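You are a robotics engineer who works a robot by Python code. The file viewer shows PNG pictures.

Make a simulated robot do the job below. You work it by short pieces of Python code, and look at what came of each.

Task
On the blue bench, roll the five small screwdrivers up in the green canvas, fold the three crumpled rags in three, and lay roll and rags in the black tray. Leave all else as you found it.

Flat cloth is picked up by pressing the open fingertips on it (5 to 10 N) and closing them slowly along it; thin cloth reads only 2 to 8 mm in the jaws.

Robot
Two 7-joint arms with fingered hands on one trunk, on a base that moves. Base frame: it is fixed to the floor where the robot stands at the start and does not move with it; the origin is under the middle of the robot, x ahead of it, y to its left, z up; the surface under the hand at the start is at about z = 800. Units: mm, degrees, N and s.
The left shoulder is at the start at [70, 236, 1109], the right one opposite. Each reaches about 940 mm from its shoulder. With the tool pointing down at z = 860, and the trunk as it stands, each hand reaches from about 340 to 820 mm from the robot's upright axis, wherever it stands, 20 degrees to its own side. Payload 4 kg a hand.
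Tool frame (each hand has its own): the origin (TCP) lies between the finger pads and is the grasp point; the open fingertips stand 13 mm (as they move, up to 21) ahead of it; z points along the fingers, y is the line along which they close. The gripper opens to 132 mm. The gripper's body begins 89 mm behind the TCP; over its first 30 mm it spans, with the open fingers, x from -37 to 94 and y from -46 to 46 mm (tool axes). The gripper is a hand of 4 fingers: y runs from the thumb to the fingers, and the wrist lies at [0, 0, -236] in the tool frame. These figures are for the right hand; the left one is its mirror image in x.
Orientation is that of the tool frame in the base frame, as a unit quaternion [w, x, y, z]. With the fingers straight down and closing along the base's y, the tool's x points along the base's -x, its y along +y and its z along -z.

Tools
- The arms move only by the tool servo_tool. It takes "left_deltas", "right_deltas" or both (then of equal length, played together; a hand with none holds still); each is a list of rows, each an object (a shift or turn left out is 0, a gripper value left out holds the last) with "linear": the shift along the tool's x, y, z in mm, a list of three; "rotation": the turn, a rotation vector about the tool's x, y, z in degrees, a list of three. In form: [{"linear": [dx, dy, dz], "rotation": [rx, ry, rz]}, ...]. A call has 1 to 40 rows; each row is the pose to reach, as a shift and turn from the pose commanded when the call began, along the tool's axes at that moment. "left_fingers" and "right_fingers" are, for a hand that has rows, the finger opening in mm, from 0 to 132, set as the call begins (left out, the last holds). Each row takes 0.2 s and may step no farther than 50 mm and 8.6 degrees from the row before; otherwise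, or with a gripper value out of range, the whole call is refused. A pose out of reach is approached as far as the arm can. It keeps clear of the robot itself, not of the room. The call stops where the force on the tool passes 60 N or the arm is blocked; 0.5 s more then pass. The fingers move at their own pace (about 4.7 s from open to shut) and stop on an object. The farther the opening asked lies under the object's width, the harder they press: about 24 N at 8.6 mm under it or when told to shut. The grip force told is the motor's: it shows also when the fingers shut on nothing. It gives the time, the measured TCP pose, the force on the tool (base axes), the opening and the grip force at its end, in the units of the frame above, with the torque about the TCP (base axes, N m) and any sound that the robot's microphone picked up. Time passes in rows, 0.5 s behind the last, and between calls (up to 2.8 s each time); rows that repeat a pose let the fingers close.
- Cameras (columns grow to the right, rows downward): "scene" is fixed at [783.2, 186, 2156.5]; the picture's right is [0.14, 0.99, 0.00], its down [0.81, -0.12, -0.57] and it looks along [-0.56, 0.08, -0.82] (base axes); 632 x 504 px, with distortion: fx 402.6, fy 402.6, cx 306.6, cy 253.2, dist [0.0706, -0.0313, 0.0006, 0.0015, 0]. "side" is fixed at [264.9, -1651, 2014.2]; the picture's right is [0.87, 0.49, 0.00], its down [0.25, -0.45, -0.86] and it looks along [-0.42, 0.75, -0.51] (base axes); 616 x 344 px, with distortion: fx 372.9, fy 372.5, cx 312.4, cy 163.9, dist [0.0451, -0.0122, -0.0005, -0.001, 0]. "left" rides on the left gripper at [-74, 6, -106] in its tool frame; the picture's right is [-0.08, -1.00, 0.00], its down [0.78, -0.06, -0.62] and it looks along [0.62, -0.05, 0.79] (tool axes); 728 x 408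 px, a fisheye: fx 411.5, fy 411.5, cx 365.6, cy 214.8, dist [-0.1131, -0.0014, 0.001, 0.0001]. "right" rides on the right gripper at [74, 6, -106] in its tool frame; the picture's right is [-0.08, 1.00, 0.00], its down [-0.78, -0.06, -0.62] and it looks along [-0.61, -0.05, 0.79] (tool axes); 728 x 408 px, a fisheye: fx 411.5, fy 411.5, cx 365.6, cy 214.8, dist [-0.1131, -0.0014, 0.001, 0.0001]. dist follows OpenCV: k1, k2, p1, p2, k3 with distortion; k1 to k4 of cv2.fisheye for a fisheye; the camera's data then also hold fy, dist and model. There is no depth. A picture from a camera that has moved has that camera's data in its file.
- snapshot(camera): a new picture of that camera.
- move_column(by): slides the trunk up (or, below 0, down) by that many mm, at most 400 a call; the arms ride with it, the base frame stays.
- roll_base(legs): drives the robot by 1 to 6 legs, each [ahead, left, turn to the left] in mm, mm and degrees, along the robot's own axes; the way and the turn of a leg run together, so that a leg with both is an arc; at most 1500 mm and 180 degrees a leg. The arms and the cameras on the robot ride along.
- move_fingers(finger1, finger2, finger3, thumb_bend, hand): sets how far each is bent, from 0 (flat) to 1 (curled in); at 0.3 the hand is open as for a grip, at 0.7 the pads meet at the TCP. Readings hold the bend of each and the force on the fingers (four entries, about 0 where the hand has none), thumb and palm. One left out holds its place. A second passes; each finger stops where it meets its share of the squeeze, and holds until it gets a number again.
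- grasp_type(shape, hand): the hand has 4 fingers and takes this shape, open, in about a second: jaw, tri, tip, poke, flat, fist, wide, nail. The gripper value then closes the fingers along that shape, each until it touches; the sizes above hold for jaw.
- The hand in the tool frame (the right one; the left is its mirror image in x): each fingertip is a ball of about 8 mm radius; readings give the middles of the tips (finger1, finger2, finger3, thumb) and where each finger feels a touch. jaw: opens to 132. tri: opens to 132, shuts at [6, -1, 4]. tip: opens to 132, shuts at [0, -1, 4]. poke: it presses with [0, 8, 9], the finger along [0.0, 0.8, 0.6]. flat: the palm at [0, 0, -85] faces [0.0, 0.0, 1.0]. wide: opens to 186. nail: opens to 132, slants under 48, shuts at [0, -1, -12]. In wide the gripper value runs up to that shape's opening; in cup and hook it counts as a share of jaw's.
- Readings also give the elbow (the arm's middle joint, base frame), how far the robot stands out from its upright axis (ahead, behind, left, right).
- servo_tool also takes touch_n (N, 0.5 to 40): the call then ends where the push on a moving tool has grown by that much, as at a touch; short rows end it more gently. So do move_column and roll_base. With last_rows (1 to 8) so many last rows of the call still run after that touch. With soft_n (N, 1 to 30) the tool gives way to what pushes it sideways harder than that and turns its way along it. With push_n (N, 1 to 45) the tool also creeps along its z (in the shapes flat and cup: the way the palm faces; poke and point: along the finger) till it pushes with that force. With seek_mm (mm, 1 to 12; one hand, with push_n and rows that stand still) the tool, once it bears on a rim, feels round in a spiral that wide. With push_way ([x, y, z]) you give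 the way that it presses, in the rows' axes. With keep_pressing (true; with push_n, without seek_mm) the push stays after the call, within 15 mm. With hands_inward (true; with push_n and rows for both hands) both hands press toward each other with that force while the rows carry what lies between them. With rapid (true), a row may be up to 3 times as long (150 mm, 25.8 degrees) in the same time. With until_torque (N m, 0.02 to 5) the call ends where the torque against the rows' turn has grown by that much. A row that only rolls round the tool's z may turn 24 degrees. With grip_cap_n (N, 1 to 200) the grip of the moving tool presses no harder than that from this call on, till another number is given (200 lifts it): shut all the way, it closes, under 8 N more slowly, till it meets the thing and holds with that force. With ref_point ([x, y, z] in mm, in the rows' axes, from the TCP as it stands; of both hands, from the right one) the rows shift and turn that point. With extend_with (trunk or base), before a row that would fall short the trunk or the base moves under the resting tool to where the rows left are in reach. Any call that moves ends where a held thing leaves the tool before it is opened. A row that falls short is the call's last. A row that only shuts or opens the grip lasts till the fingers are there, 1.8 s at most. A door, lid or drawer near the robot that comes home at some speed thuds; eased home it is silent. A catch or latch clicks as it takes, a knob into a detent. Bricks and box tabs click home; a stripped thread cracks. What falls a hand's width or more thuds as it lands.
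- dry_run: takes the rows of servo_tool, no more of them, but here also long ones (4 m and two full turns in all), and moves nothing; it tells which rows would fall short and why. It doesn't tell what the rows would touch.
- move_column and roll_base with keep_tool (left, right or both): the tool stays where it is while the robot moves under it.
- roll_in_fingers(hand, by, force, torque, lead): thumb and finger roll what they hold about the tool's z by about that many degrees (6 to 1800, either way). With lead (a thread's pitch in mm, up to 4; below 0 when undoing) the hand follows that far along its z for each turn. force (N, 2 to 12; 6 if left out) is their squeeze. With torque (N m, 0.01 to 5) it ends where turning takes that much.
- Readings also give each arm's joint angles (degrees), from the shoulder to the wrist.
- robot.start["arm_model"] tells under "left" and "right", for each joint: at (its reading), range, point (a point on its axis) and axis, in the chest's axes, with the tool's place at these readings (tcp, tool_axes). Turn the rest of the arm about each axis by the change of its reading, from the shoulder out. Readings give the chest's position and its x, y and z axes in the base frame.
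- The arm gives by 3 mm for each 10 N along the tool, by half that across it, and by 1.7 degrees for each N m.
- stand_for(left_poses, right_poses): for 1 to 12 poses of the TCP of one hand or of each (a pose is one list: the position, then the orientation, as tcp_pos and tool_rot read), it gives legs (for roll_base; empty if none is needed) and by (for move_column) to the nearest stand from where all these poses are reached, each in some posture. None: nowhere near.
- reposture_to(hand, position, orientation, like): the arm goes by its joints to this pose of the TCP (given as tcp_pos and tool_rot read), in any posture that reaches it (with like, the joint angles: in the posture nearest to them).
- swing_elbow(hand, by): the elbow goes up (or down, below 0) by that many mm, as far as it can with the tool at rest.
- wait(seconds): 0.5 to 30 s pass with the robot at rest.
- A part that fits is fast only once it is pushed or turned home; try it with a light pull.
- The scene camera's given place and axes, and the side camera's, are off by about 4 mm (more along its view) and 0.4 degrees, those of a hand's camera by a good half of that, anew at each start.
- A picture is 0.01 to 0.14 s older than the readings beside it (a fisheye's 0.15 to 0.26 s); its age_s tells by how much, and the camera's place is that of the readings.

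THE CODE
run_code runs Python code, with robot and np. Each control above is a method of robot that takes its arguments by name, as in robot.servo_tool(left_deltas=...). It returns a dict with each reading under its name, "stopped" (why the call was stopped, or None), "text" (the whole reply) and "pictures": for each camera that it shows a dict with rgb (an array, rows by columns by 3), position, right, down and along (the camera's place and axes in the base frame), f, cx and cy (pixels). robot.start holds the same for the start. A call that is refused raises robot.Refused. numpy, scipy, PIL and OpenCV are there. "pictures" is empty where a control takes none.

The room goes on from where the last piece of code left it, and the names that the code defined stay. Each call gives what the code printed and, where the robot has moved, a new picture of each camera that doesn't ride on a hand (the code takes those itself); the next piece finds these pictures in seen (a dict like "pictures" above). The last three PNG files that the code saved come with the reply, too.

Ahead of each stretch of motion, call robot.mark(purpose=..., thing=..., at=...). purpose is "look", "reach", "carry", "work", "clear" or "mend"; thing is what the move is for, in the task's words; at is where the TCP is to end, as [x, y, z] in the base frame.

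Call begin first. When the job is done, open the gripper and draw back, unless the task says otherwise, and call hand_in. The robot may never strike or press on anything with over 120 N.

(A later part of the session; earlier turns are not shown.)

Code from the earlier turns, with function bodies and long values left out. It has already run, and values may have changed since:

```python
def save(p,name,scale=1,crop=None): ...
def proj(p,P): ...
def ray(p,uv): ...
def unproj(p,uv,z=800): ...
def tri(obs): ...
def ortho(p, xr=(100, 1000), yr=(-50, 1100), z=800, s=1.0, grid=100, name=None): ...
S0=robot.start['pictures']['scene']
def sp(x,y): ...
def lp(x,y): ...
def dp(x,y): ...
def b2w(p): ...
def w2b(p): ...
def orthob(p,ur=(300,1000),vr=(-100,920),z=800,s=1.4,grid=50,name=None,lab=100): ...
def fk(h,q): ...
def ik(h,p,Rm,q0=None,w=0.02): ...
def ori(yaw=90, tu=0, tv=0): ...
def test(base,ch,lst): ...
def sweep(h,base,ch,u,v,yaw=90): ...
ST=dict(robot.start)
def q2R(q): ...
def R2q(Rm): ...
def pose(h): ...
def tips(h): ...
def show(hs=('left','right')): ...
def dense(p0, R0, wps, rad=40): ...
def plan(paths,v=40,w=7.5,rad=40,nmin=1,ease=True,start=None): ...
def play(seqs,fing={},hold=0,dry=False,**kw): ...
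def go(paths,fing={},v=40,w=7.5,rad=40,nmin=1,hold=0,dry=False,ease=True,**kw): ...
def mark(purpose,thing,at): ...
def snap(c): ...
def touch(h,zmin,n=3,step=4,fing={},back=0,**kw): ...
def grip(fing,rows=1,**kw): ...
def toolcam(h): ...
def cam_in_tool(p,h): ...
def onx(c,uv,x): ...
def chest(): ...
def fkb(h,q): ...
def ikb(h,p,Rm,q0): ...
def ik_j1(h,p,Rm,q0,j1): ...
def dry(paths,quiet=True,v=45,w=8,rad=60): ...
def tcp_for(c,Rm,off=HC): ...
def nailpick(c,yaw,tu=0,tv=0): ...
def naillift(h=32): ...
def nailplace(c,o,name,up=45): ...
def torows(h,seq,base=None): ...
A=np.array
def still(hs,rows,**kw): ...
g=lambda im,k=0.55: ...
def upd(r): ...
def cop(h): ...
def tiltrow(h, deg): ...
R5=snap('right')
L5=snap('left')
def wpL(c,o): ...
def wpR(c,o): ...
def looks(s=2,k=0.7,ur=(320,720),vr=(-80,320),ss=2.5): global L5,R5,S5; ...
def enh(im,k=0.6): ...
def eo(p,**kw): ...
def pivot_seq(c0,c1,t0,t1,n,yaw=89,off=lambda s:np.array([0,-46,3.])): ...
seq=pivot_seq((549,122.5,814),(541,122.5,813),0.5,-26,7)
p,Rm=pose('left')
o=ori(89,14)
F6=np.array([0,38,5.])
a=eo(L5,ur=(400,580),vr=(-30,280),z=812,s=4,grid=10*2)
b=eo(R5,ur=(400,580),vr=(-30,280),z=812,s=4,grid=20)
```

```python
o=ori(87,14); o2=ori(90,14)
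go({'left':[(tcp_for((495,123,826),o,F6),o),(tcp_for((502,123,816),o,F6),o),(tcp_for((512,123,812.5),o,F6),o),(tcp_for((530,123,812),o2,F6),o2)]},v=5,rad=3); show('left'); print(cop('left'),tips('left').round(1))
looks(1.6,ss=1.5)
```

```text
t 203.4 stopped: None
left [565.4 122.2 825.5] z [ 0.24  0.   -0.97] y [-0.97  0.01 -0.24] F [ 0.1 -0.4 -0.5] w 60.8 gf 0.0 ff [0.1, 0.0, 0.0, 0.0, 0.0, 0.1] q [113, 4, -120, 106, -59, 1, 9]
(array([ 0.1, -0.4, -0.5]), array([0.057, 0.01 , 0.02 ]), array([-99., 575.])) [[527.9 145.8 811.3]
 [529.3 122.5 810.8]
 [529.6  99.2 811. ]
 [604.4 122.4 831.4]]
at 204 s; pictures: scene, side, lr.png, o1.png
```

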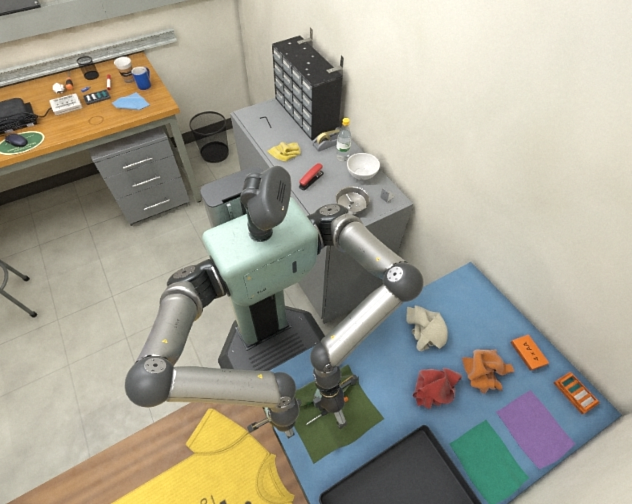

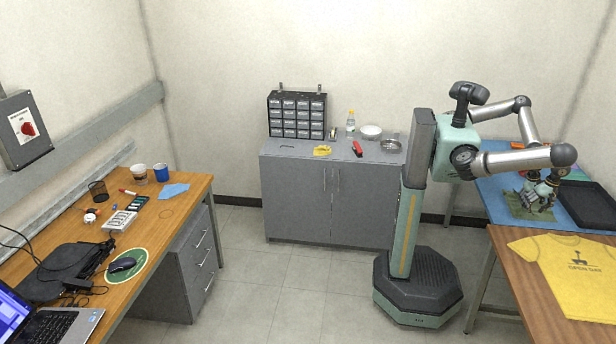

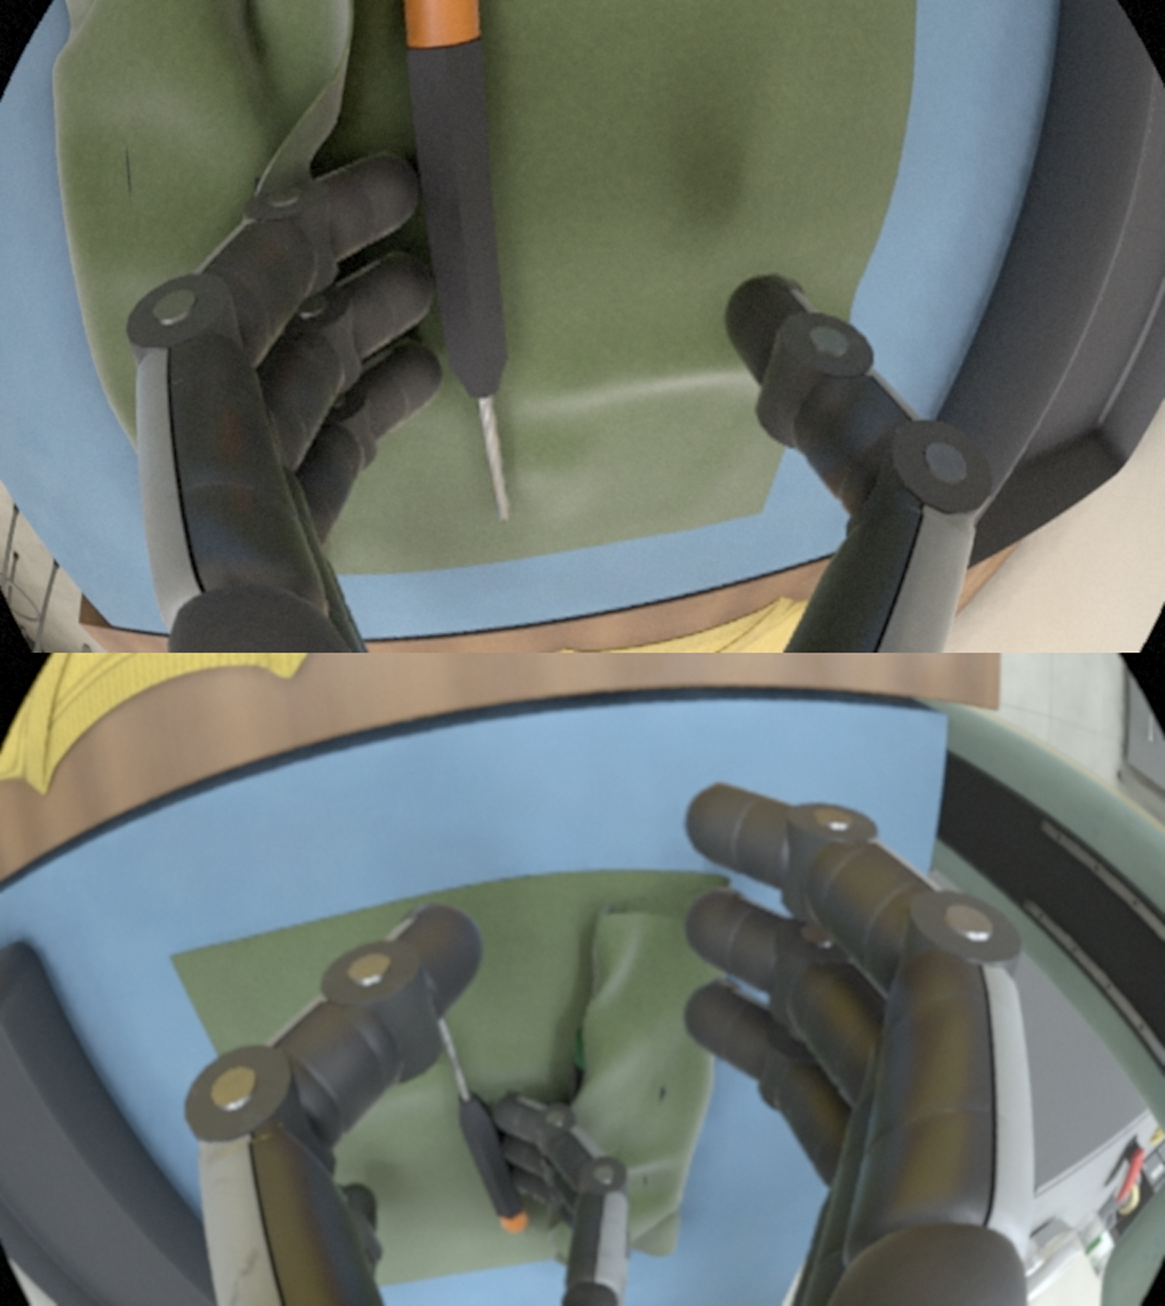

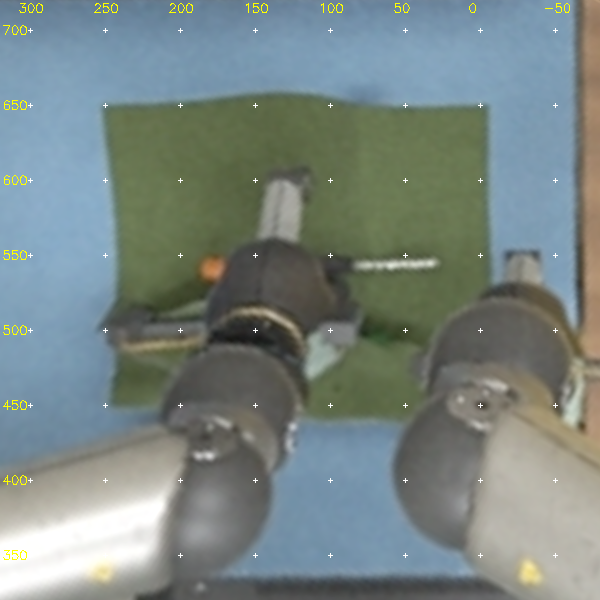

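```python
show(['left','right'])
```

```text
t 203.4 stopped: None
left [565.4 122.2 825.5] z [ 0.24  0.   -0.97] y [-0.97  0.01 -0.24] F [ 0.1 -0.4 -0.5] w 60.8 gf 0.0 ff [0.1, 0.0, 0.0, 0.0, 0.0, 0.1] q [113, 4, -120, 106, -59, 1, 9]
right [504.1 -30.8 895.1] z [-0.18  0.   -0.98] y [-0.98 -0.    0.18] F [ 0.2  0.  -1. ] w 39.1 gf 0.0 ff [0.0, 0.0, 0.1, 0.0, 0.1, 0.0] q [124, 30, -125, 114, -65, 30, -12]
at 204 s; pictures: none, as the robot has not moved
```

```python
looks()
save(snap('side'),'side.png',2)
```

```text
at 204 s; pictures: lr.png, o1.png, side.png
```

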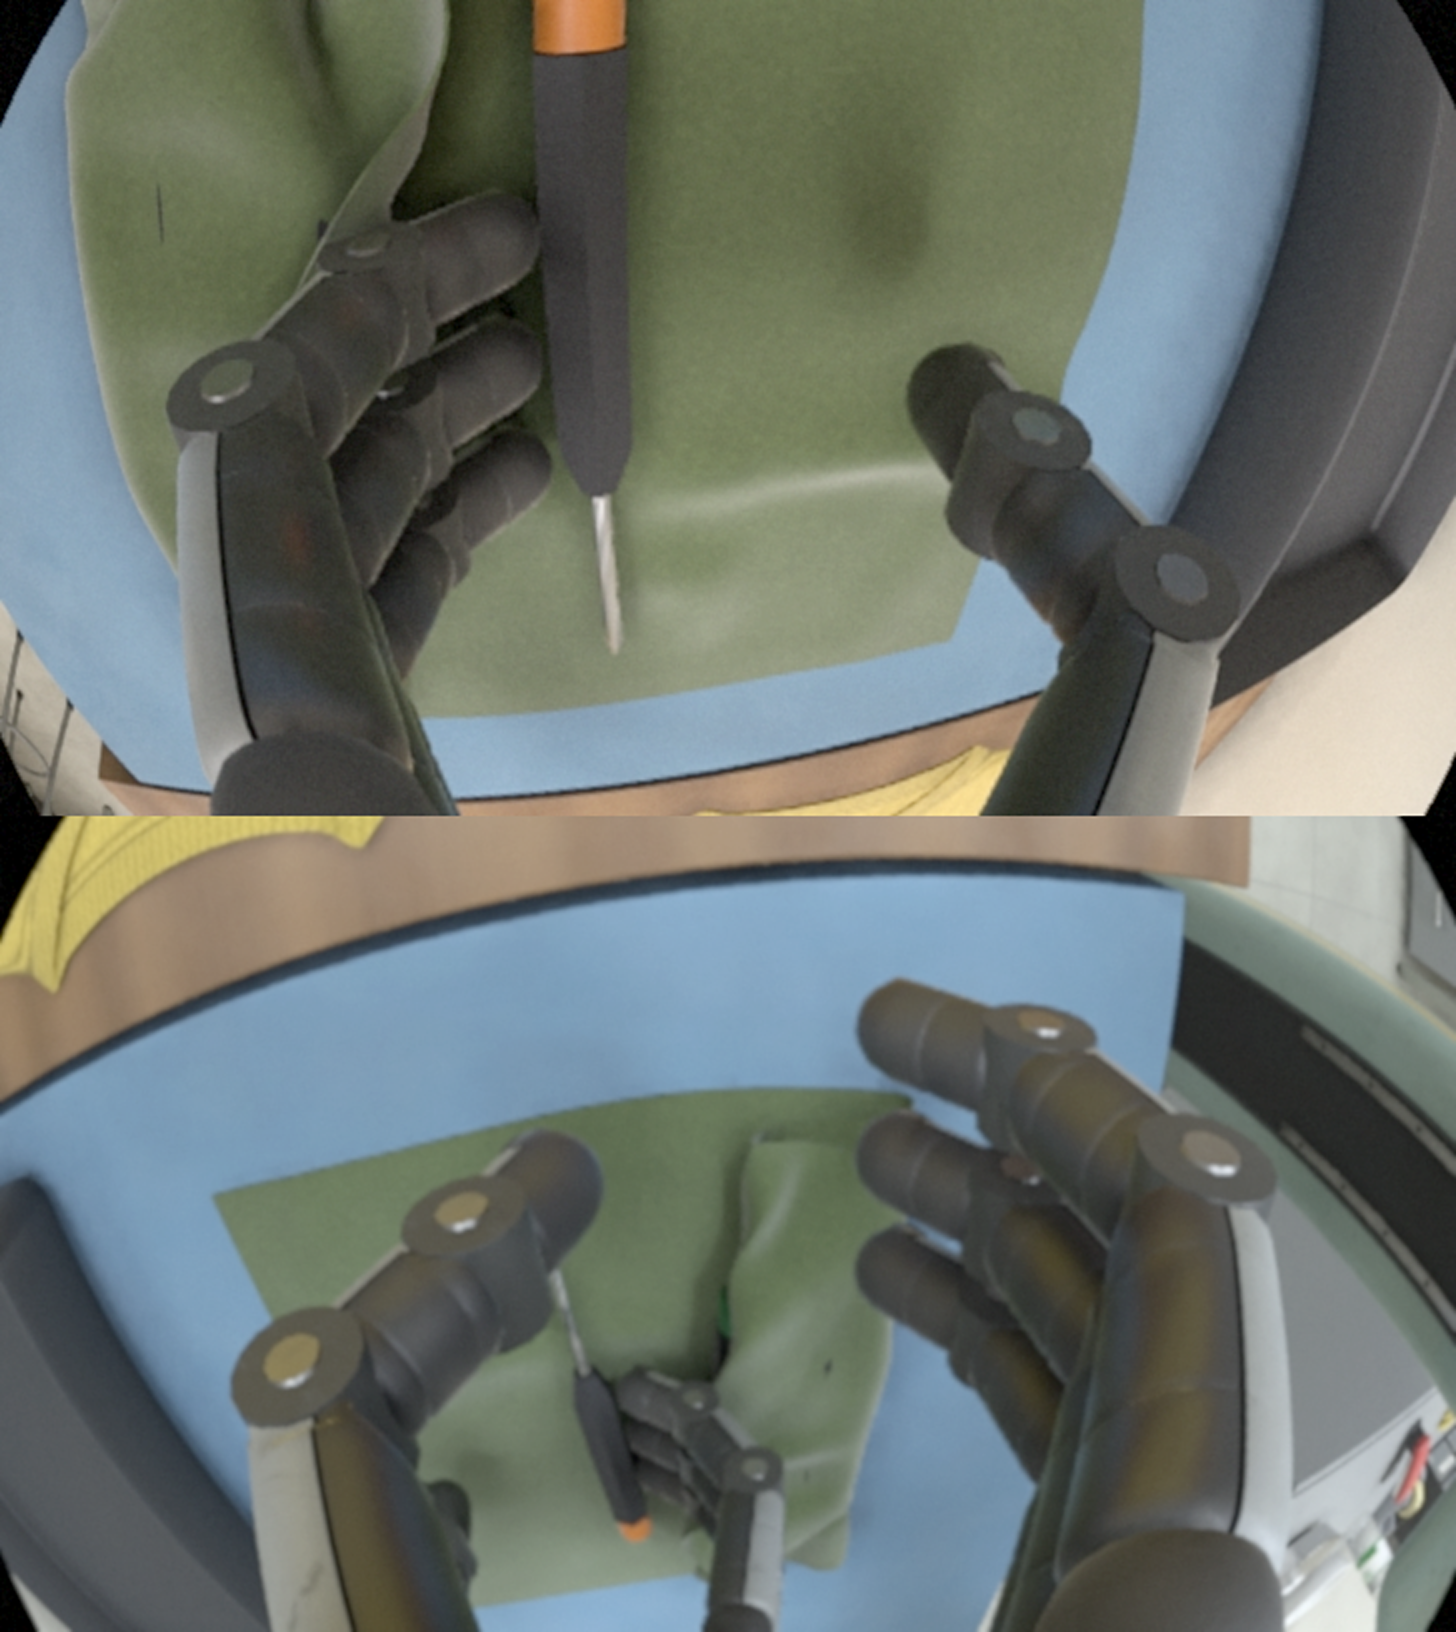

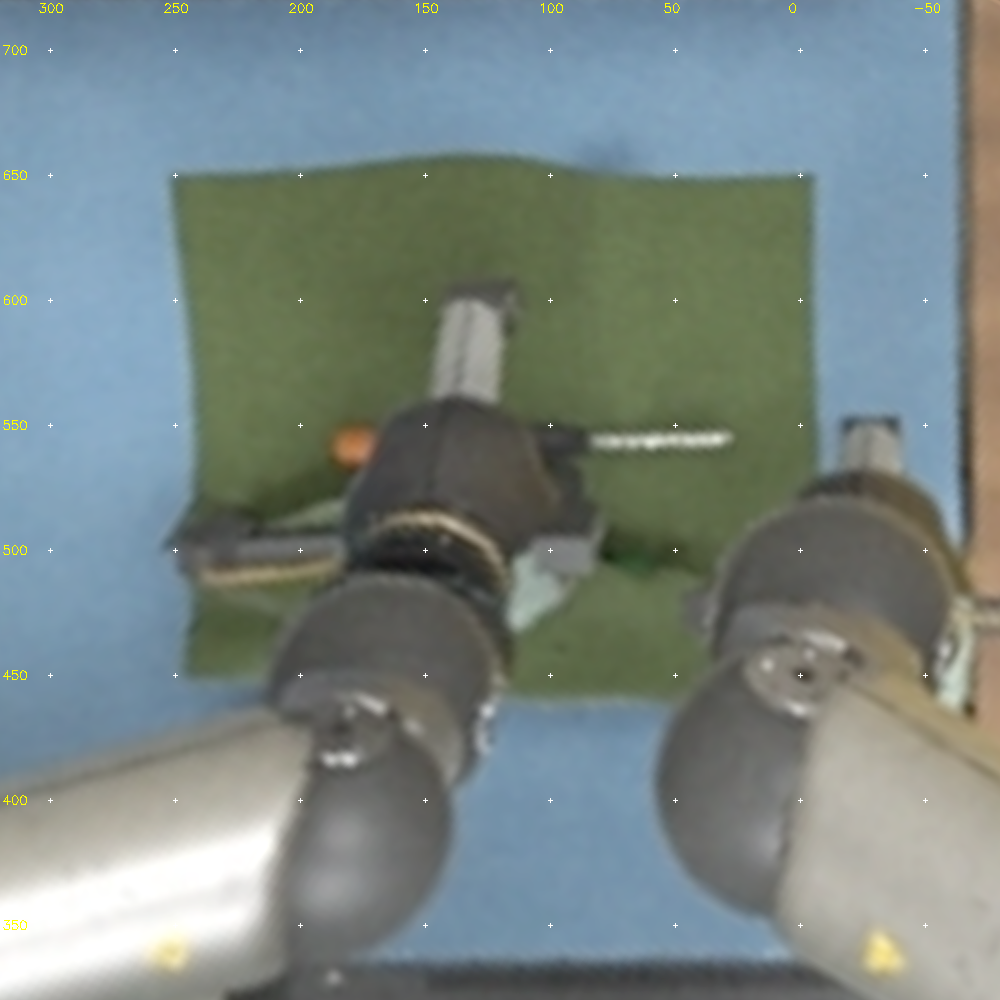

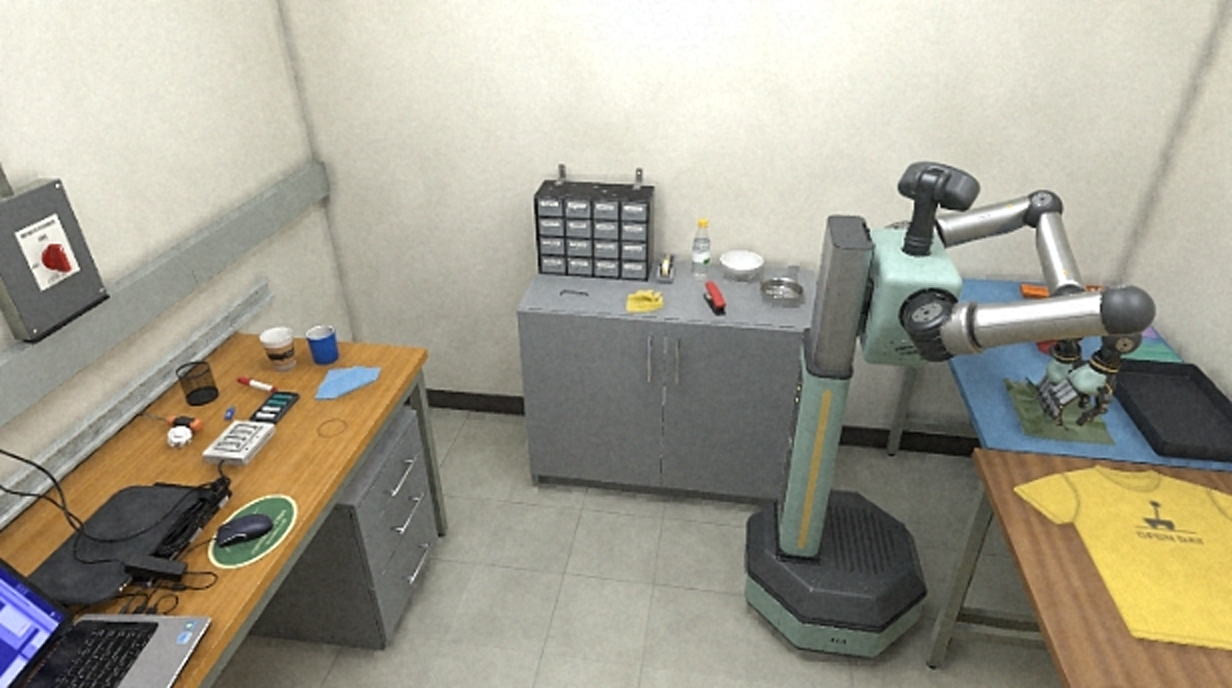

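```python
def avg(cam,n=6):
    ps=[snap(cam) for i in range(n)]
    p=dict(ps[-1]); p['rgb']=np.mean([q['rgb'].astype(float) for q in ps],0).round().astype(np.uint8); return p
La=avg('left'); Ra=avg('right')
save(enh(Ra['rgb'][140:400,320:480]),'a.png',5)
save(enh(La['rgb'][0:300,0:300]),'b.png',4)
```

```text
at 204 s; pictures: a.png, b.png
```

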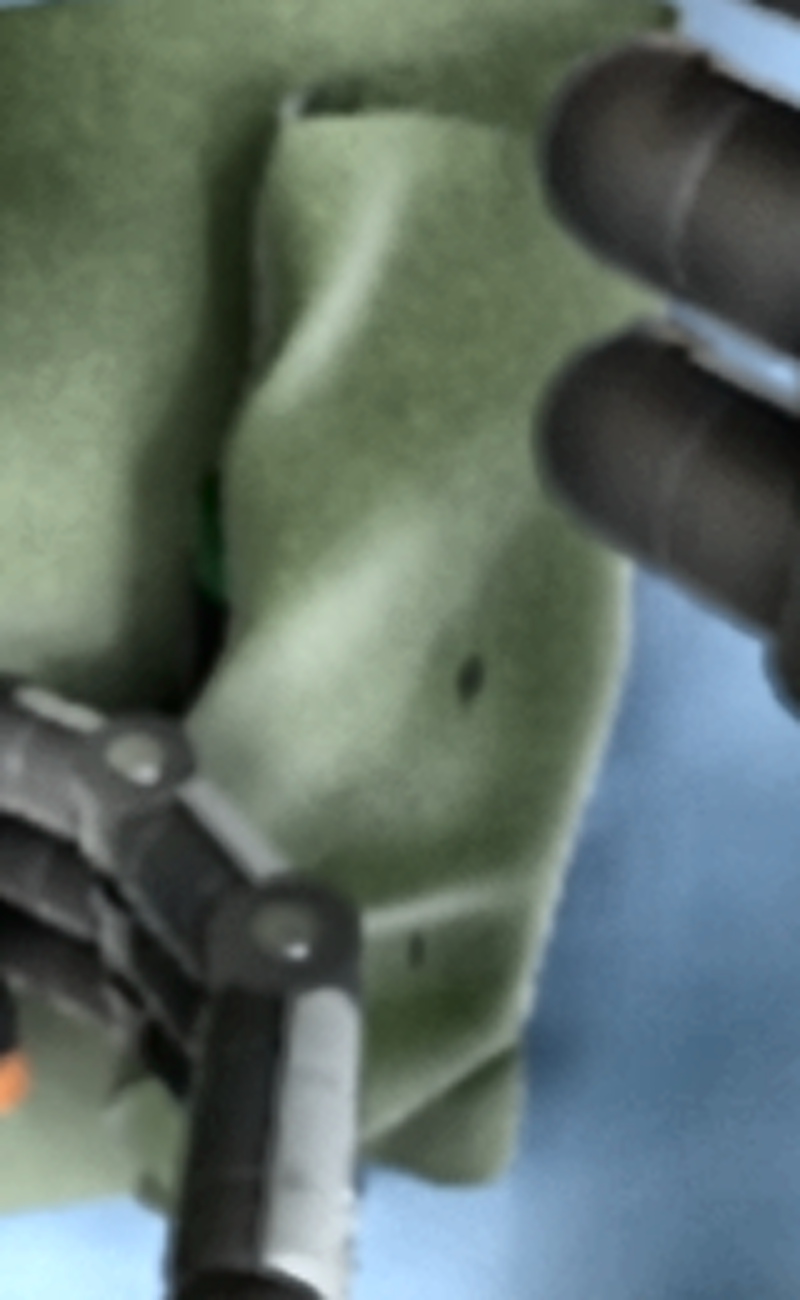

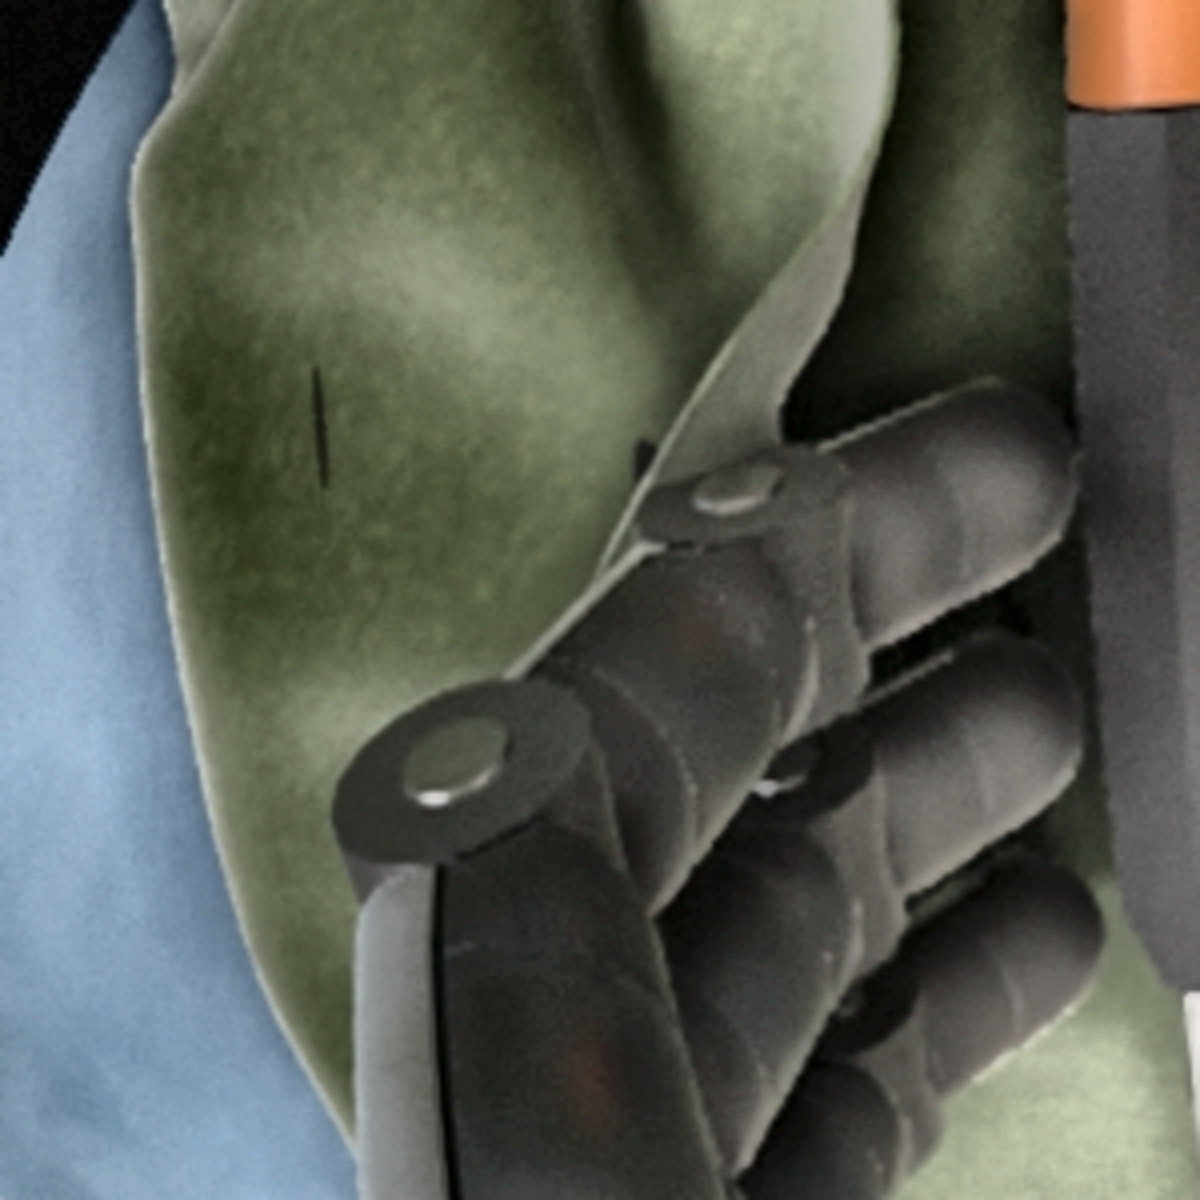

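```python
def ub(p,px,z): return w2b(unproj(p,px,z)).round(1)
for nm,px,z in [('far right corner',(107,189.5),801),('rear corner',(456,144),803),('apex corner',(377,164),810),('hook',(378,160.5),806),('side',(430,167),806)]:
    print(nm,ub(Ra,px,z))
save(np.hstack([eo(Ra,ur=(400,680),vr=(-40,280),z=803,s=2.5,grid=20),eo(La,ur=(400,680),vr=(-40,280),z=812,s=2.5,grid=20)]),'a.png')
save(enh(Ra['rgb'][130:200,360:470]),'b.png',10)
save(np.hstack([orthob(S0['scene'] if 'scene' in S0 else S0,ur=(320,720),vr=(-80,320),s=2),orthob(S5,ur=(320,720),vr=(-80,320),s=2)]),'c.png')
```

```text
far right corner [652.6  -1.5 801. ]
rear corner [437.   10.7 803. ]
apex corner [485.6  12.2 810. ]
hook [484.3  12.5 806. ]
side [454.   22.1 806. ]
at 204 s; pictures: a.png, b.png, c.png
```

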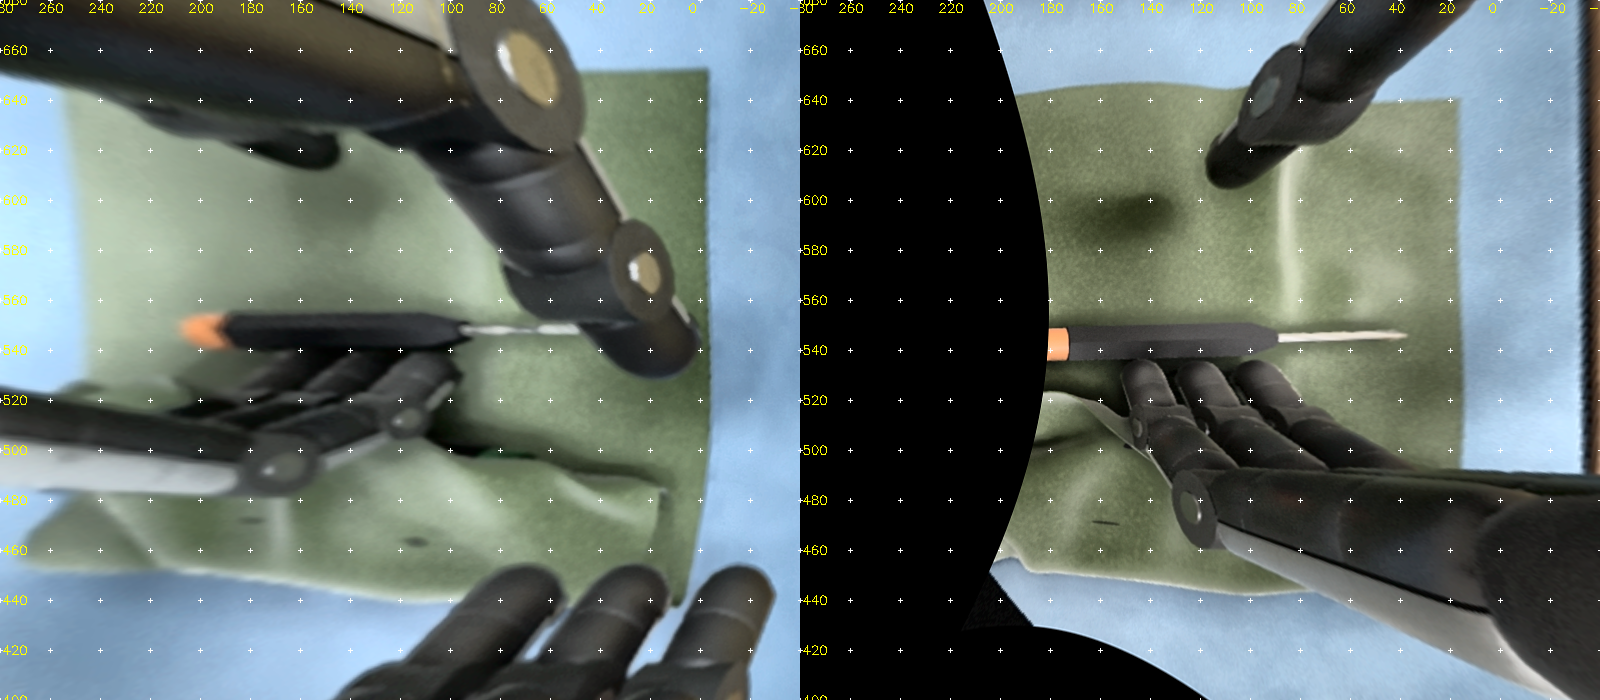

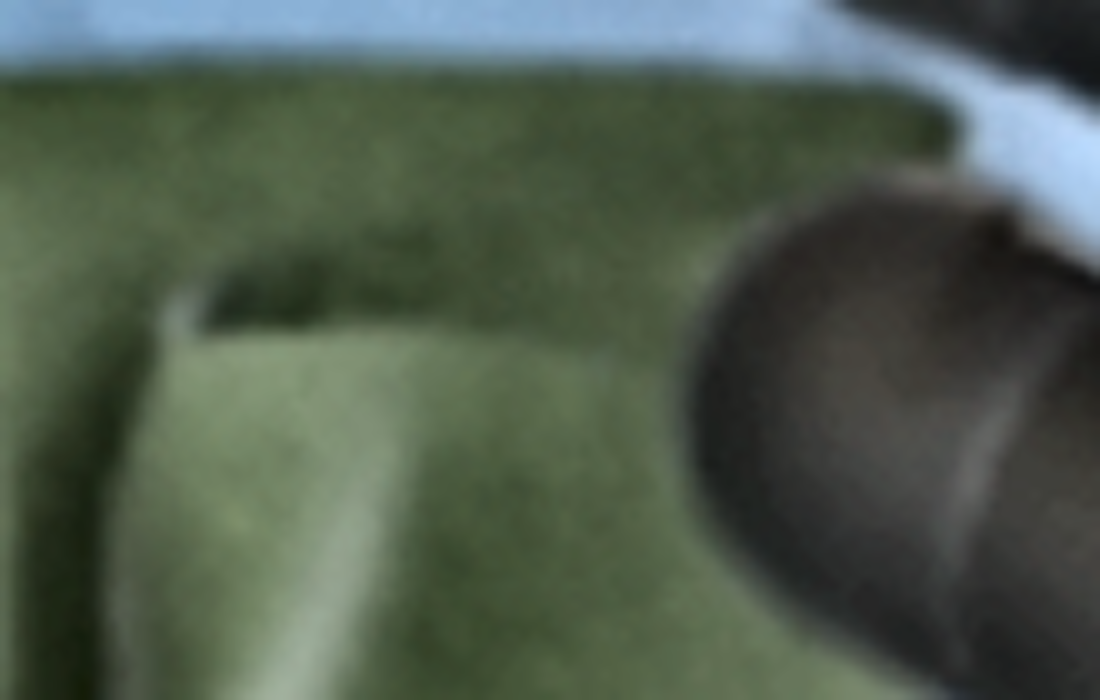

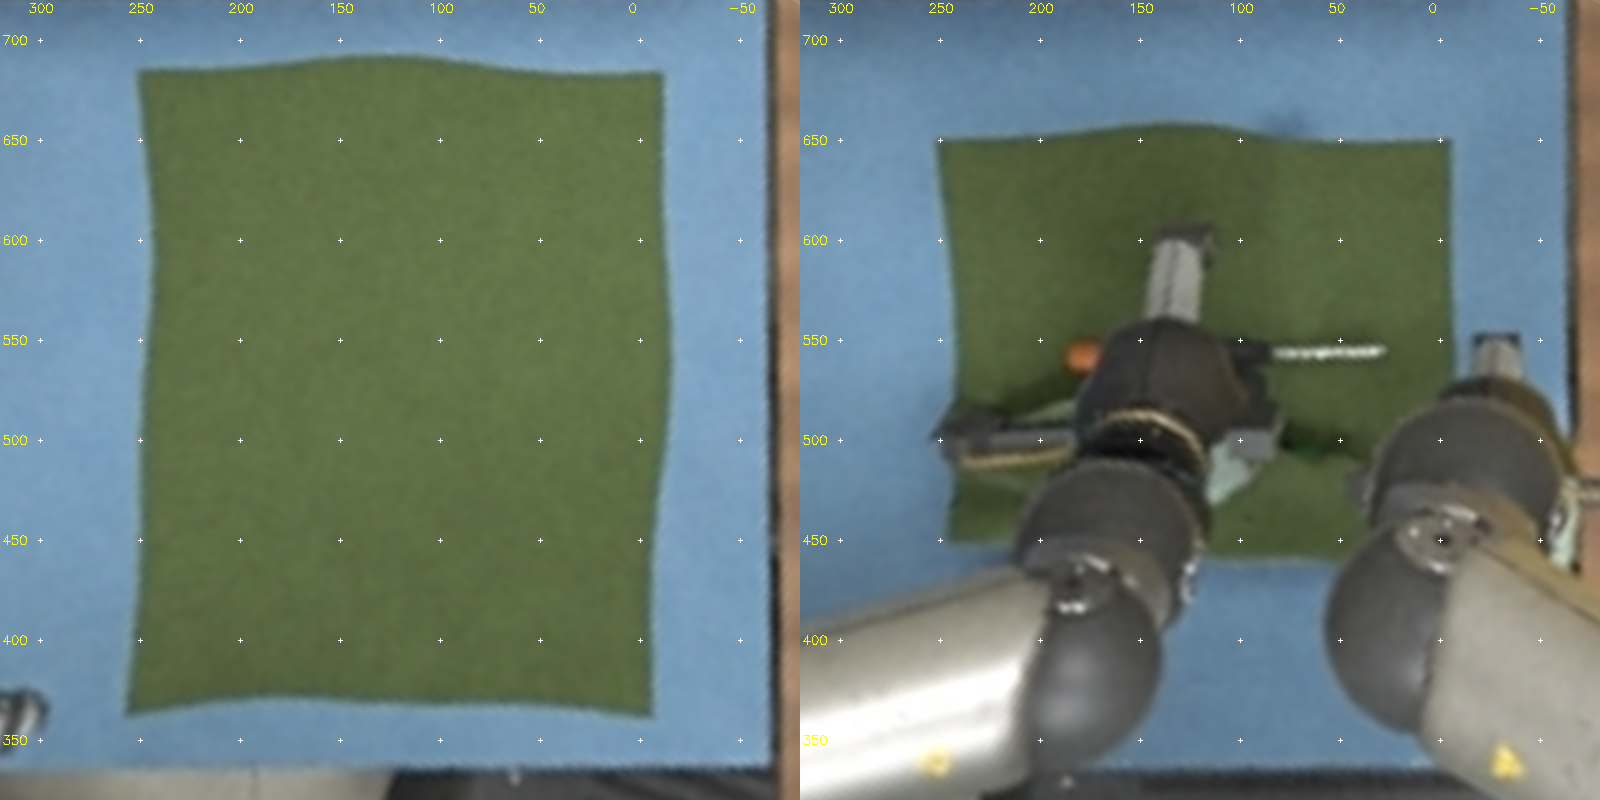

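```python
am=robot.start['arm_model']['left']
print([j['range'] for j in am['joints']] if 'joints' in am else am)
print(chest())
print({k:ST[k] for k in ST if 'stands' in k or 'out' in k or 'base' in k})
```

```text
{'at': [20.72, 135.69, -9.93, 125.42, -74.42, 42.81, -150.59], 'range': [[-66.0, 170.0], [-23.0, 147.0], [-147.0, 147.0], [2.0, 144.0], [-84.0, 84.0], [-115.0, 115.0], [-172.0, 172.0]], 'point': [[67.0, 160.3, 0.7], [67.0, 233.5, 0.9], [40.5, 306.2, 70.7], [8.7, 479.6, 241.1], [281.0, 414.5, 208.3], [307.1, 461.5, 151.0], [307.3, 461.7, 96.1]], 'axis': [[0.0, -1.0, -0.0018], [0.9343, -0.0006, 0.3564], [0.255, -0.6973, -0.6699], [0.084, 0.7062, -0.703], [-0.3504, -0.6395, -0.6843], [-0.876, 0.4824, -0.0023], [-0.0051, -0.0045, 1.0]], 'slides': [False, False, False, False, False, False, False], 'tcp': [308.3, 462.6, -85.3], 'tool_axes': [[-0.9999, -0.0099, -0.0051], [-0.0099, 0.9999, 0.0045], [0.0051, 0.0045, -1.0]]}
(array([  61.57403835,  129.71171035, 1150.1       ]), array([[ 1.00002034e+00, -3.94791809e-04,  3.79596764e-03],
       [ 3.94791809e-04,  1.00002034e+00, -7.21546705e-04],
       [-3.70000000e-03,  7.00000000e-04,  1.00000000e+00]]))
{'stands out': [570.0, 290.0, 310.0, 460.0], "left joints allow a turn about the tool's z of": [190.0, -170.0], "right joints allow a turn about the tool's z of": [180.0, -160.0], 'left hand out of reach, approached as far as the arm can': 'row 11 (row 11: joint 1, 2 at its end (1 is at the shoulder); short by 6.0 mm and 0.0 degrees)'}
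at 204 s; pictures: none, as the robot has not moved
```

```python
for h,wp in [('left',[(A([525,150,845.]),ori(90,16)),(A([400,150,826.]),ori(90,16)),(A([370,150,822.]),ori(90,16))]),
             ('left',[(A([450,190,860.]),ori(90,0)),(A([335,200,800.]),ori(90,0))]),
             ('right',[(A([450,50,860.]),ori(90,0)),(A([335,50,800.]),ori(90,0))])]:
    print(dry({h:wp}))
    q=np.array(ST[h+'_joint angles'])
    for p,o in wp:
        r=ikb(h,p,o,q); q=r[0] if isinstance(r,tuple) else r; print(h,p,np.round(q),r[1:] if isinstance(r,tuple) else '')
```

```text
(5, 'every row is in reach')
left [525. 150. 845.] [ 116.   10. -118.  118.  -62.   -4.   15.] (np.float64(7.677595110311968e-05),)
left [400. 150. 826.] [ 117.   -0. -116.  137.  -63.  -10.   42.] (np.float64(0.001113683860015636),)
left [370. 150. 822.] [ 118.   -5. -115.  140.  -63.  -11.   50.] (np.float64(0.0003358257745329413),)
(6, 'every row is in reach')
left [450. 190. 860.] [ 118.   19. -116.  125.  -62.   12.   14.] (np.float64(0.0005423133567856144),)
left [335. 200. 800.] [ 110.   13. -117.  142.  -61.   -5.   33.] (np.float64(0.00042016767732526195),)
(6, 'every row is in reach')
right [450.  50. 860.] [ 118.   21. -117.  127.  -62.   12.   12.] (np.float64(0.00010503234113637069),)
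right [335.  50. 800.] [ 109.   14. -117.  142.  -62.   -5.   33.] (np.float64(0.0019070814960981737),)
at 204 s; pictures: scene, side
```

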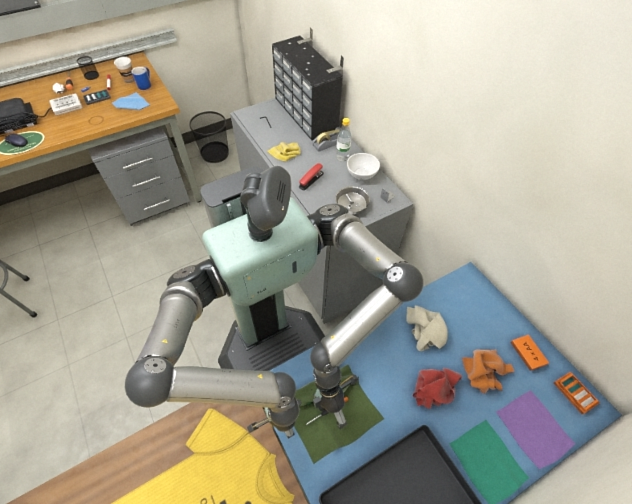

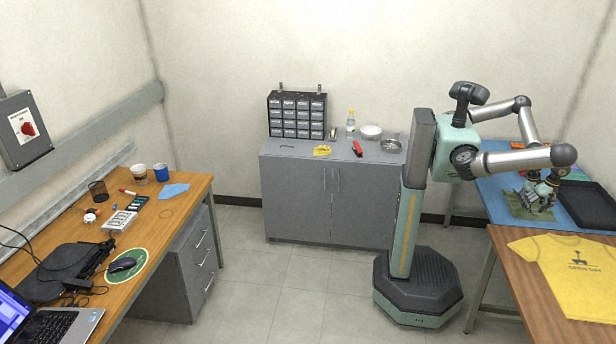

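```python
p,Rm=pose('left')
o=ori(90,18)
tgt=tcp_for((500,140,852),o,F6)
mark('mend','green canvas',tgt)
go({'left':[(p+[0,0,22],Rm),(tgt,o)]},v=18,rad=12)
show('left'); print(tips('left').round(1))
La=avg('left',3); Ra=avg('right',3); S5=snap('scene')
save(np.vstack([enh(La['rgb']),enh(Ra['rgb'])]),'lr.png',2)
save(np.hstack([eo(Ra,ur=(400,600),vr=(-20,280),z=812,s=2.8,grid=20),eo(La,ur=(400,600),vr=(-20,280),z=816,s=2.8,grid=20)]),'a.png')
```

```text
t 205.7 stopped: None
left [534.5 140.7 869.3] z [ 0.31 -0.01 -0.95] y [-0.95 -0.   -0.31] F [-0.1 -0.2 -0.5] w 60.4 gf 0.0 ff [0.0, 0.1, 0.0, 0.0, 0.0, 0.0] q [119, 9, -116, 118, -63, -2, 17]
[[500.2 163.6 852.2]
 [499.6 140.6 852. ]
 [500.1 117.3 852.5]
 [573.  141.4 878. ]]
at 206 s; pictures: scene, side, lr.png, a.png
```

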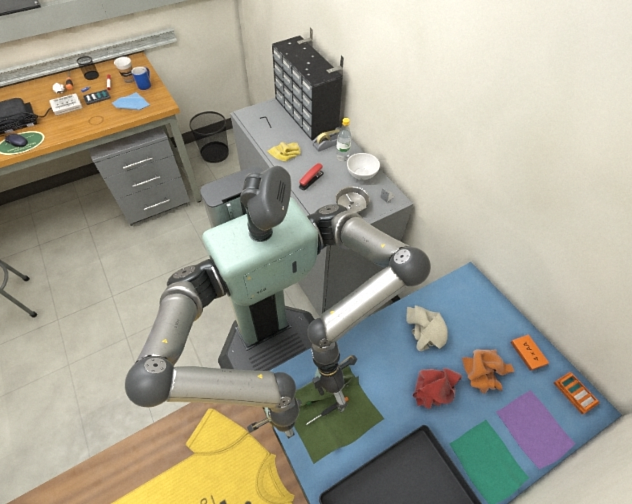

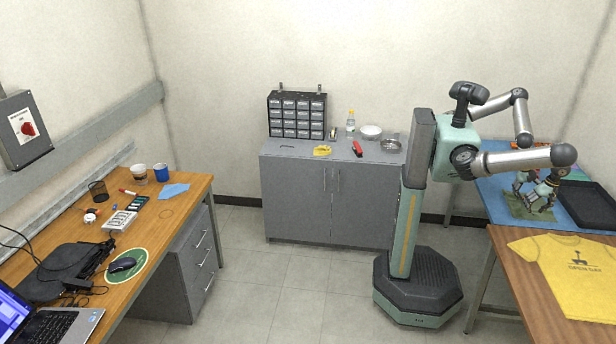

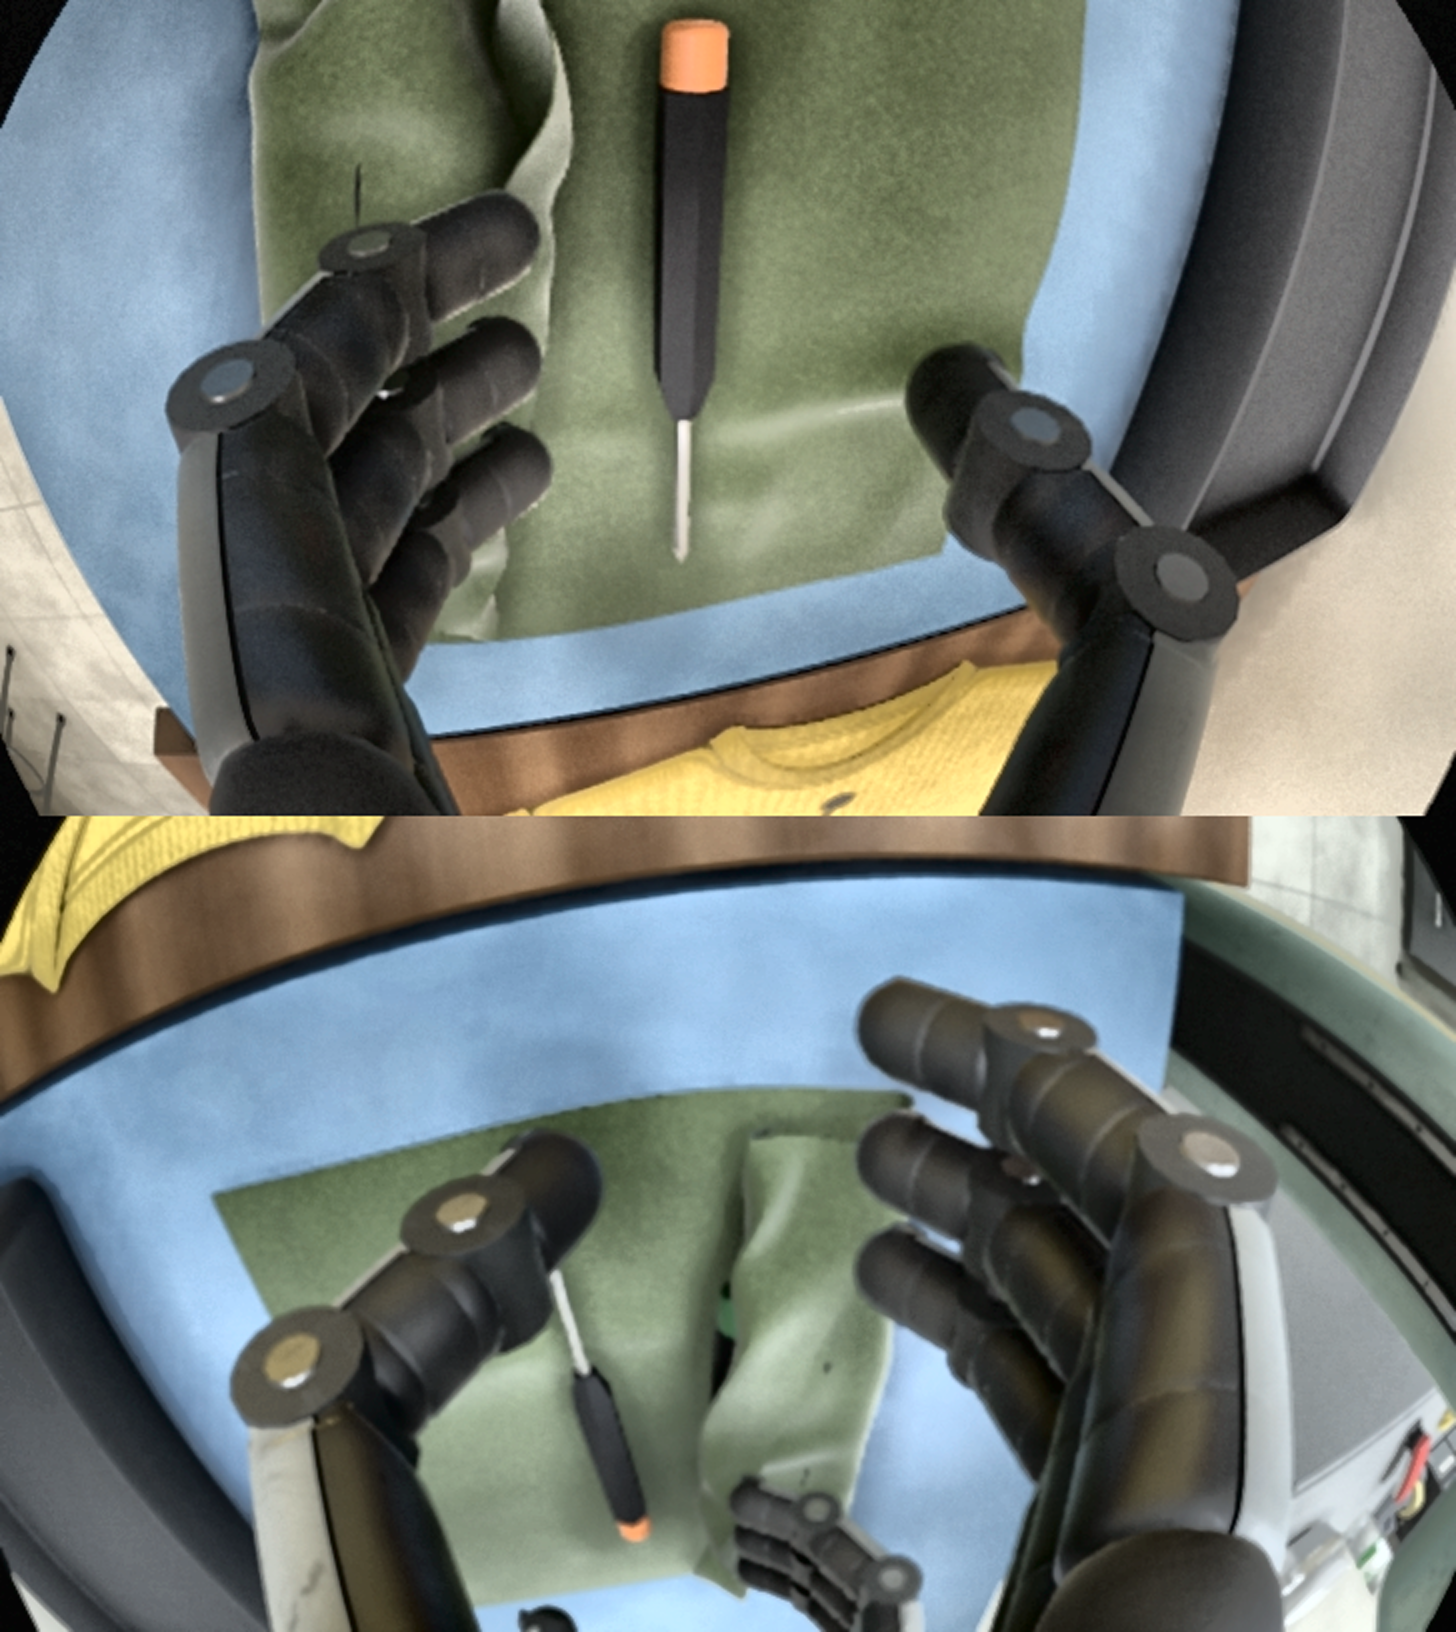

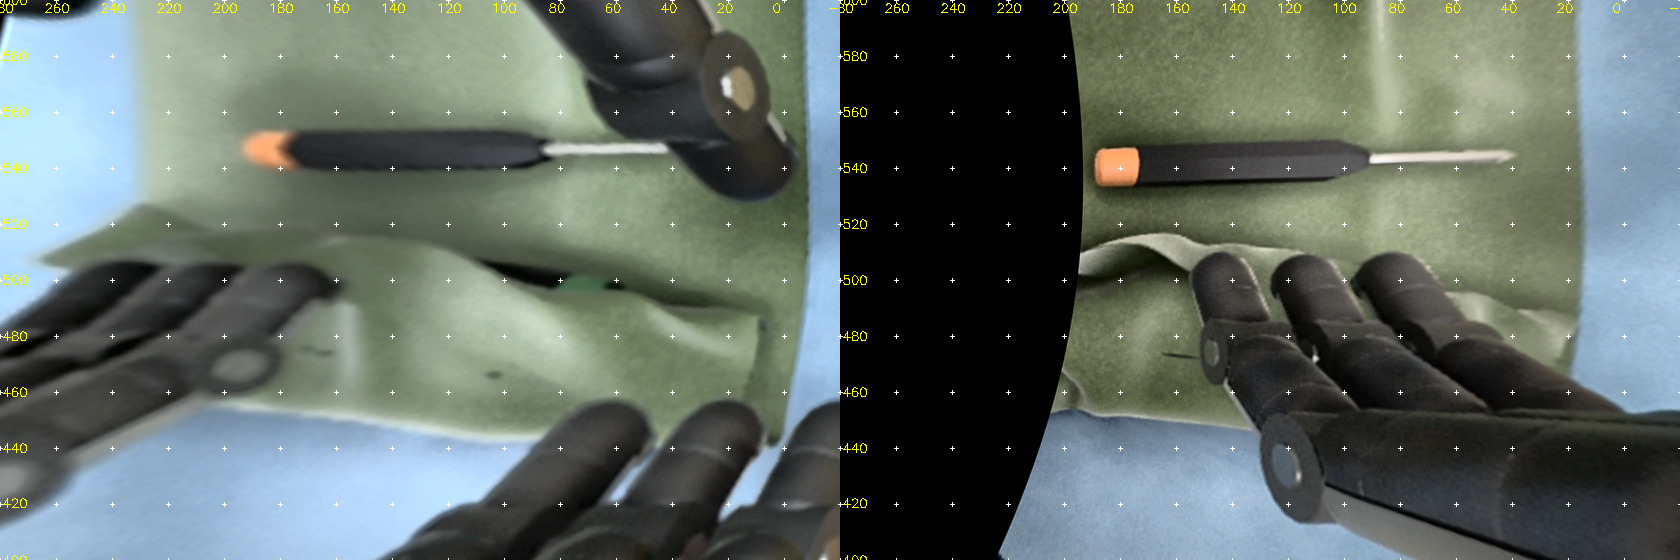

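```python
La=avg('left',8); Ra=avg('right',8); Sa=avg('scene',8)
save(g(La['rgb'][0:170,110:320],0.7),'a.png',6)
save(enh(Ra['rgb'][250:408,320:460]),'b.png',7)
save(eo(Sa,ur=(400,600),vr=(-20,290),z=810,s=4,grid=20),'c.png')
```

```text
at 206 s; pictures: a.png, b.png, c.png
```

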